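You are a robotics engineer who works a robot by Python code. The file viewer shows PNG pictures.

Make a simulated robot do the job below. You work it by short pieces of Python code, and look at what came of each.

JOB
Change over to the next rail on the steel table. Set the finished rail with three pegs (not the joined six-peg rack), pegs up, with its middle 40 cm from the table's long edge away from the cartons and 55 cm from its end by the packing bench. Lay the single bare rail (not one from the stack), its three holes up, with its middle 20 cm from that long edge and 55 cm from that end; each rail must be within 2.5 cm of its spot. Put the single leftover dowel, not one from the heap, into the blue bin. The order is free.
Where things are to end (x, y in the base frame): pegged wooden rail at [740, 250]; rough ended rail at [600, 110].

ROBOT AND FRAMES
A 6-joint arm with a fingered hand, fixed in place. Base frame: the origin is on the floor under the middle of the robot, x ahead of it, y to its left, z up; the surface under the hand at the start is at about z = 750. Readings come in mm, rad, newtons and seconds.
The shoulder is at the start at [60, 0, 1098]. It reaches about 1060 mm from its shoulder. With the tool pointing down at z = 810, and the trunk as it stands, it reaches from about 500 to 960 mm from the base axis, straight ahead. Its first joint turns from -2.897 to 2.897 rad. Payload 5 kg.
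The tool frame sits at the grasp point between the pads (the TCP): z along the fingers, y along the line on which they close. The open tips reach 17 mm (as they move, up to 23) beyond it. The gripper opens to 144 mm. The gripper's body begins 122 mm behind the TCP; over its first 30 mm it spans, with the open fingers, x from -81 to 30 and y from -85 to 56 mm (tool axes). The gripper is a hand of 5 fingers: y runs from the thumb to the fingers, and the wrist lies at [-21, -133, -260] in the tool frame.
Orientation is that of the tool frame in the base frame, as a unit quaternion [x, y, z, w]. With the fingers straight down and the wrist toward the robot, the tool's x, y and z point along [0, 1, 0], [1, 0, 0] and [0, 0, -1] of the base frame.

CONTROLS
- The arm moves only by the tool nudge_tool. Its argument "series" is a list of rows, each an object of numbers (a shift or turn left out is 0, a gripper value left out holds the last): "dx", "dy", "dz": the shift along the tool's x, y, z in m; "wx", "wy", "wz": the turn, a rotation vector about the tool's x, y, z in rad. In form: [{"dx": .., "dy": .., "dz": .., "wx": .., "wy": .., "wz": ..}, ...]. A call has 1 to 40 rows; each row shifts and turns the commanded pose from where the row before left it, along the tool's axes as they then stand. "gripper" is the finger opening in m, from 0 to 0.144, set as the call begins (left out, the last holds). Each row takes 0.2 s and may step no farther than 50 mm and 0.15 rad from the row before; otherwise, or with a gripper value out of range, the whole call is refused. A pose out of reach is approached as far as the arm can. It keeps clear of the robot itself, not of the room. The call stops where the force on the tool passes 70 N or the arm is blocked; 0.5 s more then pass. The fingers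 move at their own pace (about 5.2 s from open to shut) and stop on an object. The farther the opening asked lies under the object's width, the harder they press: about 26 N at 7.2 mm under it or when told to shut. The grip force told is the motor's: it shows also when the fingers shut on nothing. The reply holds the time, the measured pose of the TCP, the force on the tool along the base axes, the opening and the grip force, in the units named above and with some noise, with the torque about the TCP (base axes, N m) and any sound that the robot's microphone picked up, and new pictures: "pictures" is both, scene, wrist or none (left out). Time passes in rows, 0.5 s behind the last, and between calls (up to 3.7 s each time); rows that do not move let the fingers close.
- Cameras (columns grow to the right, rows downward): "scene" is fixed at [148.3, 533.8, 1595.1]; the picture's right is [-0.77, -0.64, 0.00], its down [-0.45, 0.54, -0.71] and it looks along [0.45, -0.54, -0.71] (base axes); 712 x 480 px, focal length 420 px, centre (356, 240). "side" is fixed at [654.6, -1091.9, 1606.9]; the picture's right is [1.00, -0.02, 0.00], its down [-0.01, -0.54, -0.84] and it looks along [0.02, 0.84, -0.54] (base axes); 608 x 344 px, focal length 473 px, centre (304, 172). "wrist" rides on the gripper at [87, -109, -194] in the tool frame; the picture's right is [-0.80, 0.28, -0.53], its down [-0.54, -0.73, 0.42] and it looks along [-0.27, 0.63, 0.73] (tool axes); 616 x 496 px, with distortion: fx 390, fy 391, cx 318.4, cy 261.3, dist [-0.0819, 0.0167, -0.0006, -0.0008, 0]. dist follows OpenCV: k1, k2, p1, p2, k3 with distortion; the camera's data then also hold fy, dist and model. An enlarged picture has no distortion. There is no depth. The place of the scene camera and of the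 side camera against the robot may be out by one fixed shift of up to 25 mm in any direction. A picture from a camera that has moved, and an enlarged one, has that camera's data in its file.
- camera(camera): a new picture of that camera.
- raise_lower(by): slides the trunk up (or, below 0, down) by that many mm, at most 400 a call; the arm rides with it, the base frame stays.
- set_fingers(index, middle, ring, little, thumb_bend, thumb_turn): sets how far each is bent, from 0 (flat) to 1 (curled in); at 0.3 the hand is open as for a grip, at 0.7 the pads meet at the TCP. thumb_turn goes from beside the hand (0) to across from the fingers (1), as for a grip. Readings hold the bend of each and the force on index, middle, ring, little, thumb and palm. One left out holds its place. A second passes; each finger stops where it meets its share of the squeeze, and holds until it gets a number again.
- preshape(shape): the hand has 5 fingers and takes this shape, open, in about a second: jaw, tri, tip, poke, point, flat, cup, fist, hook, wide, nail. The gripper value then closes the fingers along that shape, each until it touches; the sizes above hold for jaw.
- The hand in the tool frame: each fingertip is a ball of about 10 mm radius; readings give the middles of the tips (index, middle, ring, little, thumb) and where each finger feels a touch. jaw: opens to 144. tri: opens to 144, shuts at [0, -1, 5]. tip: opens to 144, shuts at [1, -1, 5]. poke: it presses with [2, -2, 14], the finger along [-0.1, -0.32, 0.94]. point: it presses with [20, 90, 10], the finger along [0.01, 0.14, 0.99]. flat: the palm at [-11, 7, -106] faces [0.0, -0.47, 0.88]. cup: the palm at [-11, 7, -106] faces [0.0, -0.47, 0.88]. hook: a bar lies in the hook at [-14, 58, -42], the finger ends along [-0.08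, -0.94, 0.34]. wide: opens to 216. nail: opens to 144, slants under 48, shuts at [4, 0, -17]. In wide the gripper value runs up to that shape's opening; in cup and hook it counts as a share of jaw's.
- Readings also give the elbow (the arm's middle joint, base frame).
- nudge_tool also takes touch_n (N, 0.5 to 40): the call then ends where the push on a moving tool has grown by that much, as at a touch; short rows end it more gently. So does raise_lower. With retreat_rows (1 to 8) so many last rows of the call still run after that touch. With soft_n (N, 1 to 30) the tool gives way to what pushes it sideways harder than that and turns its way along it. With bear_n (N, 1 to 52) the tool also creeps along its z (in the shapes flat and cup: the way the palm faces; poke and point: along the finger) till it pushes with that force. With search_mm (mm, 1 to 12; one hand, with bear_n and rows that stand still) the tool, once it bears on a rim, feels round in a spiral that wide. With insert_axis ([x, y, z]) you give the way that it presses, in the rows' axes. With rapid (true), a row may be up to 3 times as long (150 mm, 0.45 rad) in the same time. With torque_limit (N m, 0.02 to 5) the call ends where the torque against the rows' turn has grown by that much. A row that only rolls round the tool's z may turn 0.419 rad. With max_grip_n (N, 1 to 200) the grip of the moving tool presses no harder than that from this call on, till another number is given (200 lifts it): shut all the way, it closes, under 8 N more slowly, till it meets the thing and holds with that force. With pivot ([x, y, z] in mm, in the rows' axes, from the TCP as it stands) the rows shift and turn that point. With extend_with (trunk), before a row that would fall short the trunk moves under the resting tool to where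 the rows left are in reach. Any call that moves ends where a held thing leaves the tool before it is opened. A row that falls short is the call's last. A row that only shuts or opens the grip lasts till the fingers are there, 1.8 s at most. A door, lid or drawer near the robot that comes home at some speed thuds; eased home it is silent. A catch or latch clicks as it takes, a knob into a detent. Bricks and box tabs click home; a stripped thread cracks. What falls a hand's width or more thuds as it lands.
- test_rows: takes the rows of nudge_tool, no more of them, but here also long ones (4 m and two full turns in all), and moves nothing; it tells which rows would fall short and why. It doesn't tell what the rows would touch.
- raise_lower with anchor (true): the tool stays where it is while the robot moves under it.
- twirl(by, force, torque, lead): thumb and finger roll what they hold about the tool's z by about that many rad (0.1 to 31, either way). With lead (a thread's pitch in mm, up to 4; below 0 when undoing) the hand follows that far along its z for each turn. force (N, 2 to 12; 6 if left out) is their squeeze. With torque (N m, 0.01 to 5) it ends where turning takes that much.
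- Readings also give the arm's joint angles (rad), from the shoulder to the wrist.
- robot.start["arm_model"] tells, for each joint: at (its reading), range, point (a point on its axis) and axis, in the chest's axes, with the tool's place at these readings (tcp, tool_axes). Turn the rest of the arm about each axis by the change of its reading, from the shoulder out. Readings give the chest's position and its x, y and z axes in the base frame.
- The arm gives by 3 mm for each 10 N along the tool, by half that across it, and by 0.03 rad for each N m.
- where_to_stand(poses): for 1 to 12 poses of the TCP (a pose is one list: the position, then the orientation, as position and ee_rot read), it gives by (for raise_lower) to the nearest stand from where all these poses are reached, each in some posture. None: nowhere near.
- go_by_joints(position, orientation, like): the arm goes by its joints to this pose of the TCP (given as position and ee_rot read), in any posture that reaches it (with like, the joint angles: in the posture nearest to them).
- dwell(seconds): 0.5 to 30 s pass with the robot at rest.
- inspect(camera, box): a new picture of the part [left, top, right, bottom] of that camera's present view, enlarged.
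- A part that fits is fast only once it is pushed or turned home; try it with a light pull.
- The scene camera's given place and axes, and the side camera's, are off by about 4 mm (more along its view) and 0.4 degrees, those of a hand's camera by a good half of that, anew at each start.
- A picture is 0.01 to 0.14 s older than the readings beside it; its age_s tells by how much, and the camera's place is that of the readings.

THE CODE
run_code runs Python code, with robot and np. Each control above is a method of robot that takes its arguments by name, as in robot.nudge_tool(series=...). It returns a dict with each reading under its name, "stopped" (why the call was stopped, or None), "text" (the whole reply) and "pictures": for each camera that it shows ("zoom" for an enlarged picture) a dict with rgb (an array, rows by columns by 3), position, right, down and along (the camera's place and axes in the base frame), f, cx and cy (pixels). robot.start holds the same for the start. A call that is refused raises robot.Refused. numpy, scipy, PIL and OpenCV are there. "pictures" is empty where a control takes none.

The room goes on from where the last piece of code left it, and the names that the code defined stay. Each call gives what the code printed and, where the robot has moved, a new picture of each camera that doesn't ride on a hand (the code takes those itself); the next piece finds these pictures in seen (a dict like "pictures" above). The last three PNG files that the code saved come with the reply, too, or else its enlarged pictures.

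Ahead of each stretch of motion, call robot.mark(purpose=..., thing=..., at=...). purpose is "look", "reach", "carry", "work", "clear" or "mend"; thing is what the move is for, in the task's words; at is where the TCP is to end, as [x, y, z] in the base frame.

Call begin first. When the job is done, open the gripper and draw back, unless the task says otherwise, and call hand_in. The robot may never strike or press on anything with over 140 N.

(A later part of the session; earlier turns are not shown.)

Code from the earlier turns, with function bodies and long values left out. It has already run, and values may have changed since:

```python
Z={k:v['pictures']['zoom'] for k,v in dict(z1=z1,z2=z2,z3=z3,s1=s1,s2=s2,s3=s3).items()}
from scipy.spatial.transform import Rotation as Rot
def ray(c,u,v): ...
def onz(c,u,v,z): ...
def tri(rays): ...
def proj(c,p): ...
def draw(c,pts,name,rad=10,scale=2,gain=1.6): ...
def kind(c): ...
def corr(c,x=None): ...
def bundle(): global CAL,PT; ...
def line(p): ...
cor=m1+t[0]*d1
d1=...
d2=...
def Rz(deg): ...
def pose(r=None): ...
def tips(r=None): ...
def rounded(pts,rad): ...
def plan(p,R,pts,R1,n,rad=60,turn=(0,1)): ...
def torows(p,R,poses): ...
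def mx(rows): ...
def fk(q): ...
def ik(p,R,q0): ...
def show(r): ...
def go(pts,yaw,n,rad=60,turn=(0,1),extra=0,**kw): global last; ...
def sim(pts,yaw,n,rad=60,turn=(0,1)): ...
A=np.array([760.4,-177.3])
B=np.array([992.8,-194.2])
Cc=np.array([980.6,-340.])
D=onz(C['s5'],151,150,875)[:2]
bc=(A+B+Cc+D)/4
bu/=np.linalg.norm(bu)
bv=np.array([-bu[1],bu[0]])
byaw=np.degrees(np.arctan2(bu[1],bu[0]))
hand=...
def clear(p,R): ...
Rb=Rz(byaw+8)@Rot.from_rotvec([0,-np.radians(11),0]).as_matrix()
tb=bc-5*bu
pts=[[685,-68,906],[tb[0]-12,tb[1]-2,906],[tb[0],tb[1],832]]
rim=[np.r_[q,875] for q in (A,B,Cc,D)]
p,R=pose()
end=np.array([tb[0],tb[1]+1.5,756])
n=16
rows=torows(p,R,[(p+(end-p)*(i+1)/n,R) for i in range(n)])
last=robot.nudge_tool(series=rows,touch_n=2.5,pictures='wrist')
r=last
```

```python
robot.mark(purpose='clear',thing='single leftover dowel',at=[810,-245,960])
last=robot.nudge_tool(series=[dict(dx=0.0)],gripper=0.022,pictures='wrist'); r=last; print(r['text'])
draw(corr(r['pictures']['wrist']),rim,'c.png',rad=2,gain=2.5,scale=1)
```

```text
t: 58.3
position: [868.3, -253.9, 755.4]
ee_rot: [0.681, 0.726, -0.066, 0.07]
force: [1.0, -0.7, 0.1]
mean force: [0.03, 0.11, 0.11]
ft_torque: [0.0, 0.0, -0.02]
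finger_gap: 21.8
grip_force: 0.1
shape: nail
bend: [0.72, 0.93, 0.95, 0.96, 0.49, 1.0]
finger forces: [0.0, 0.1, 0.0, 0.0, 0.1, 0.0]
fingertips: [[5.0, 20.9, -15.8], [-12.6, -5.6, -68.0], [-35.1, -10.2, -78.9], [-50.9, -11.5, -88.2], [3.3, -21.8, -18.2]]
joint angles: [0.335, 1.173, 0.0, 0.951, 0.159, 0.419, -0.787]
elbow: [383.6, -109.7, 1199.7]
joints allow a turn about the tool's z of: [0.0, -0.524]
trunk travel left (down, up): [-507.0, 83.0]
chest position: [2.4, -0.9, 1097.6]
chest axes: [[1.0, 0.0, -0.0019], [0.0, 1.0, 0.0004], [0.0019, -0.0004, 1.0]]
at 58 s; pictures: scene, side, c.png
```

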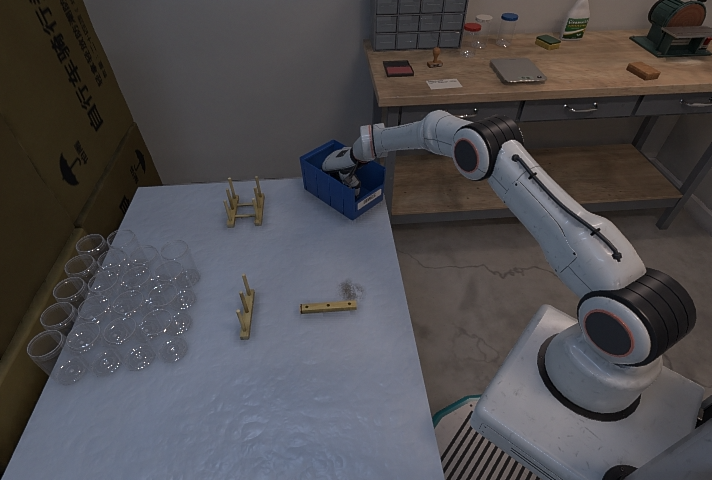

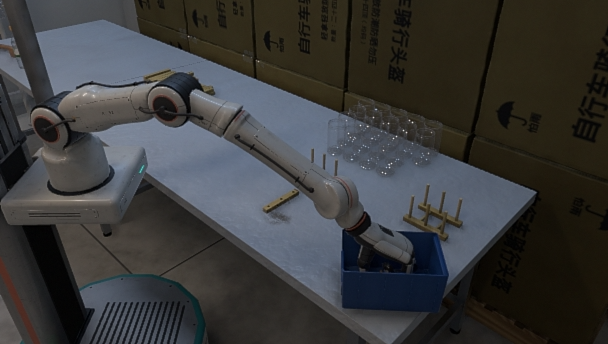

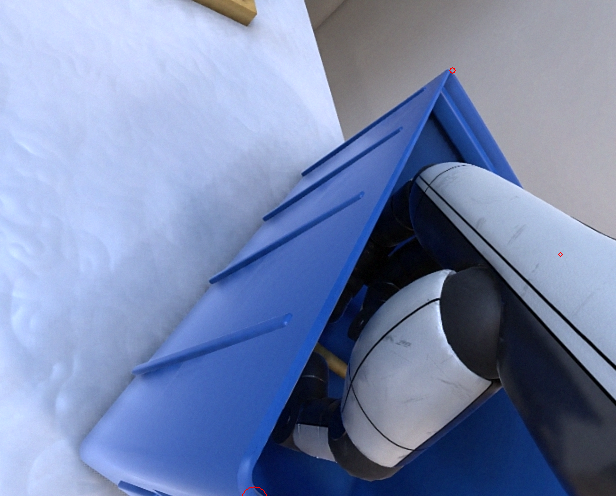

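```python
robot.mark(purpose='clear',thing='single leftover dowel',at=[805,-255,985])
r=go([[868,-256,930],[805,-255,985]],2,14,rad=45,turn=(0.5,1.0),gripper=0.080,pictures='wrist')
draw(corr(r['pictures']['wrist']),rim,'c.png',rad=2,gain=2)
Z['zf']=robot.inspect(camera='scene',box=[220,255,375,355])['pictures']['zoom']
Z['zb']=robot.inspect(camera='scene',box=[285,130,405,225])['pictures']['zoom']
draw(corr(Z['zf']),[[600,110,765.8],[740,250,843]],'a.png',rad=4.5);draw(corr(Z['zb']),rim,'b.png',rad=2,scale=1,gain=2)
```

```text
max step (np.float64(22.7), np.float64(0.043))
t: 61.6
position: [803.2, -252.4, 985.8]
ee_rot: [0.694, 0.72, -0.001, 0.001]
force: [-0.2, -0.8, 0.2]
ft_torque: [-0.01, -0.01, -0.01]
finger_gap: 79.2
grip_force: 0.0
shape: nail
bend: [0.48, 0.93, 0.95, 0.96, 0.48, 1.0]
finger forces: [0.0, 0.1, 0.0, 0.0, 0.0, 0.0]
fingertips: [[-0.4, 50.2, 5.7], [-11.3, -6.1, -67.6], [-35.1, -10.2, -78.9], [-50.9, -12.0, -87.6], [-0.9, -52.4, 4.3]]
joint angles: [0.429, 0.737, 0.0, 1.138, 0.202, 0.836, -0.929]
elbow: [301.4, -108.7, 1334.4]
joints allow a turn about the tool's z of: [1.745, -0.698]
trunk travel left (down, up): [-507.0, 83.0]
chest position: [2.1, -0.9, 1097.6]
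chest axes: [[1.0, 0.0, -0.0016], [0.0, 1.0, 0.0004], [0.0016, -0.0004, 1.0]]
at 62 s; pictures: scene, side, c.png, a.png, b.png
```

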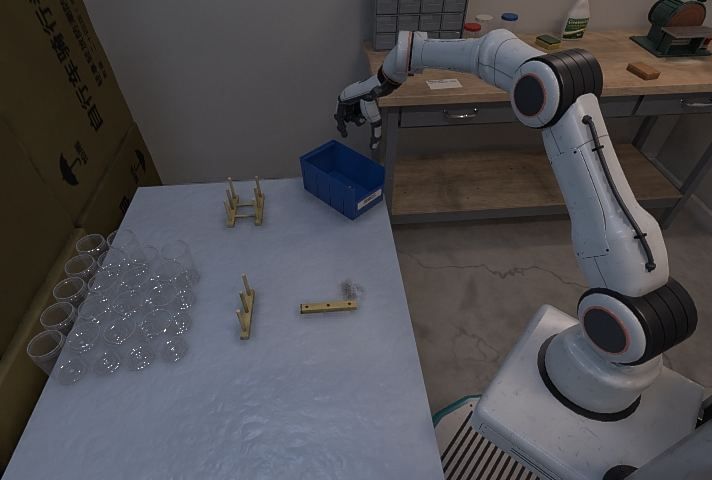

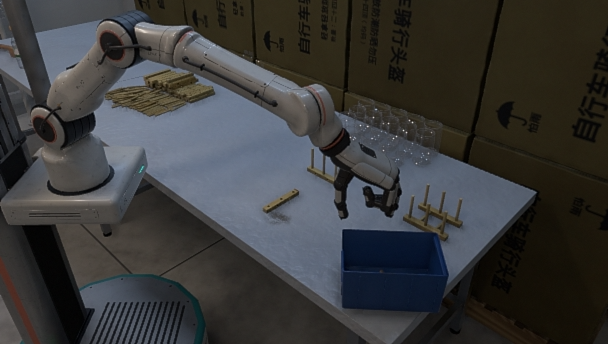

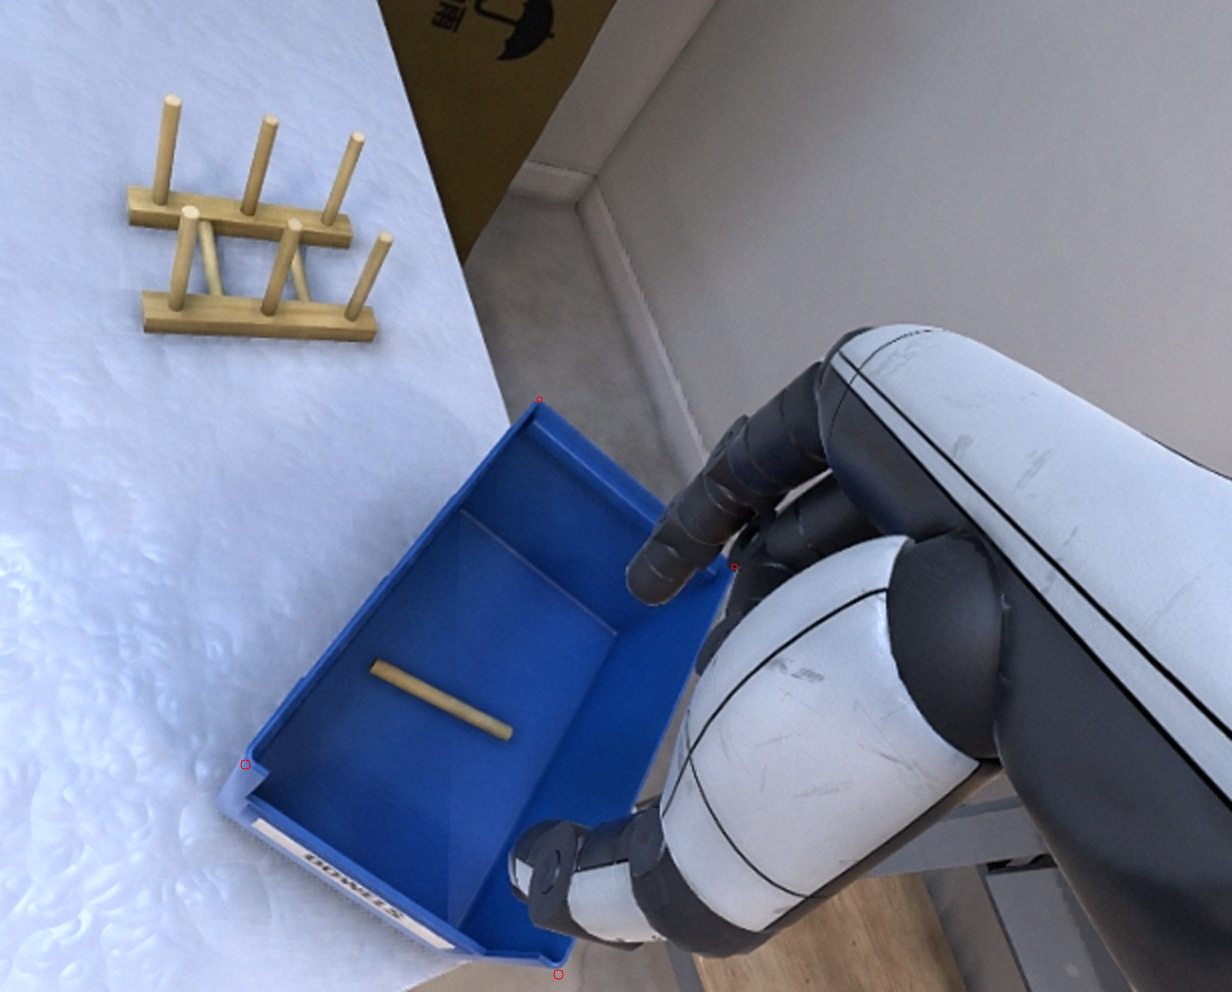

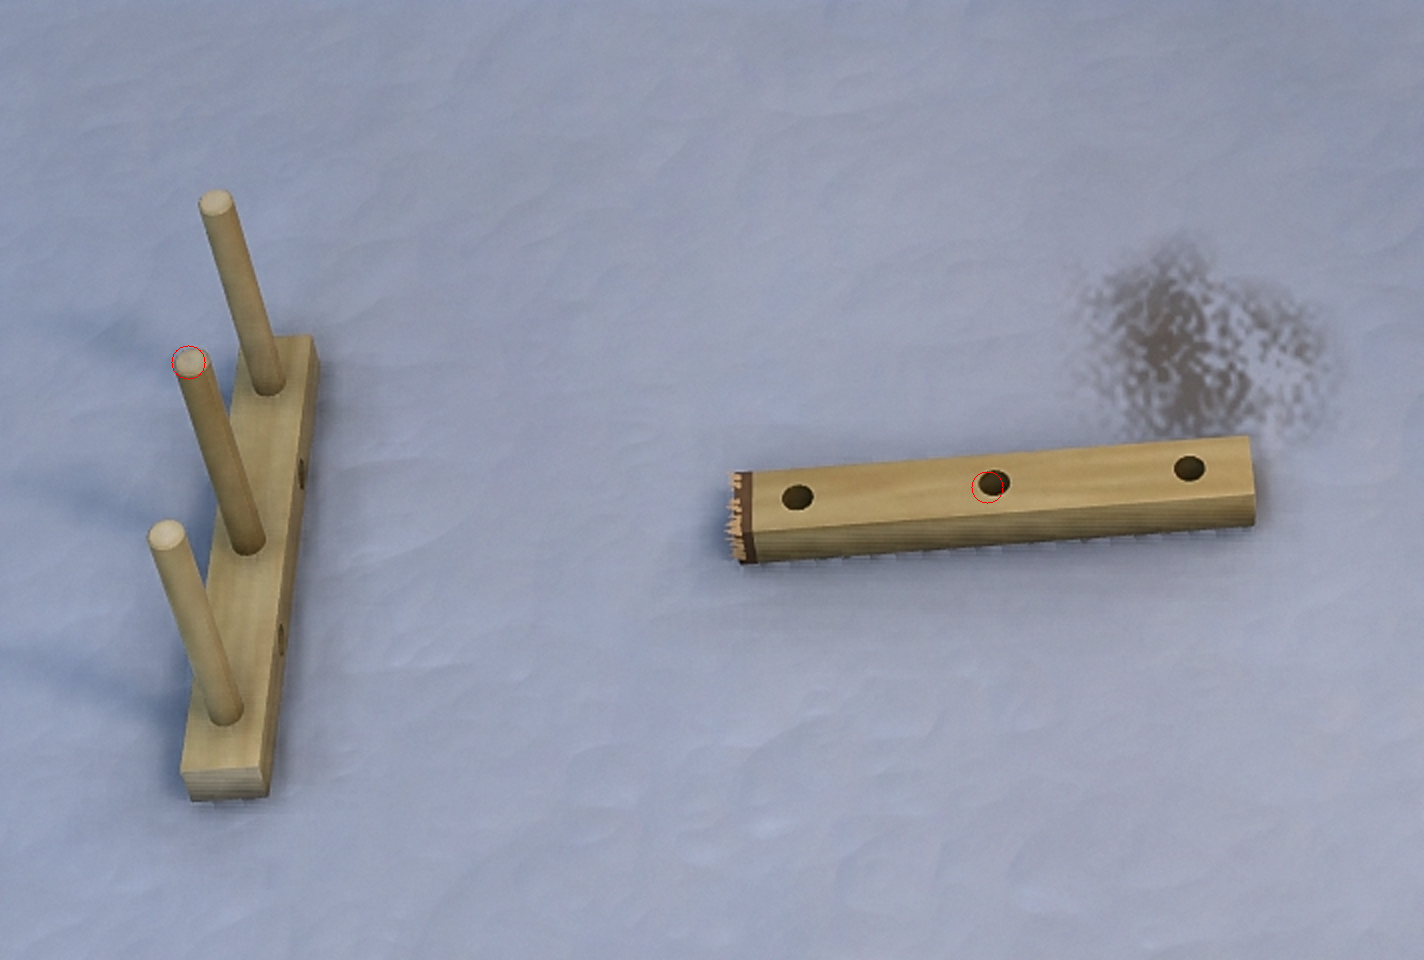

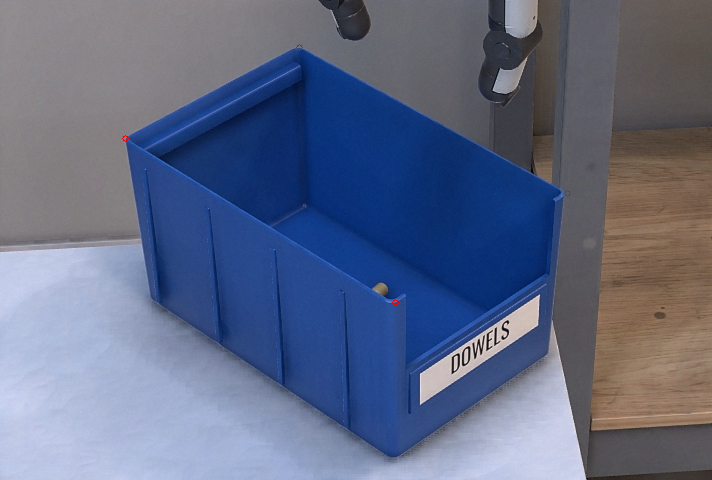

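```python
for n,q in (('pegged',onz(corr(Z['zf']),192/2,361/2,843.2)),('bare',onz(corr(Z['zf']),994/2,482/2,765.8))):
    print(n,q,'from long edge',round((q[:2]-cor)@d2),'from end',round((q[:2]-cor)@d1))
```

```text
pegged [739.4 249.2 843.2] from long edge 400 from end 555
bare [599.8 107.8 765.8] from long edge 202 from end 553
at 62 s; pictures: none, as the robot has not moved
```

Request:
hand_in()

```text
Handed in.
```

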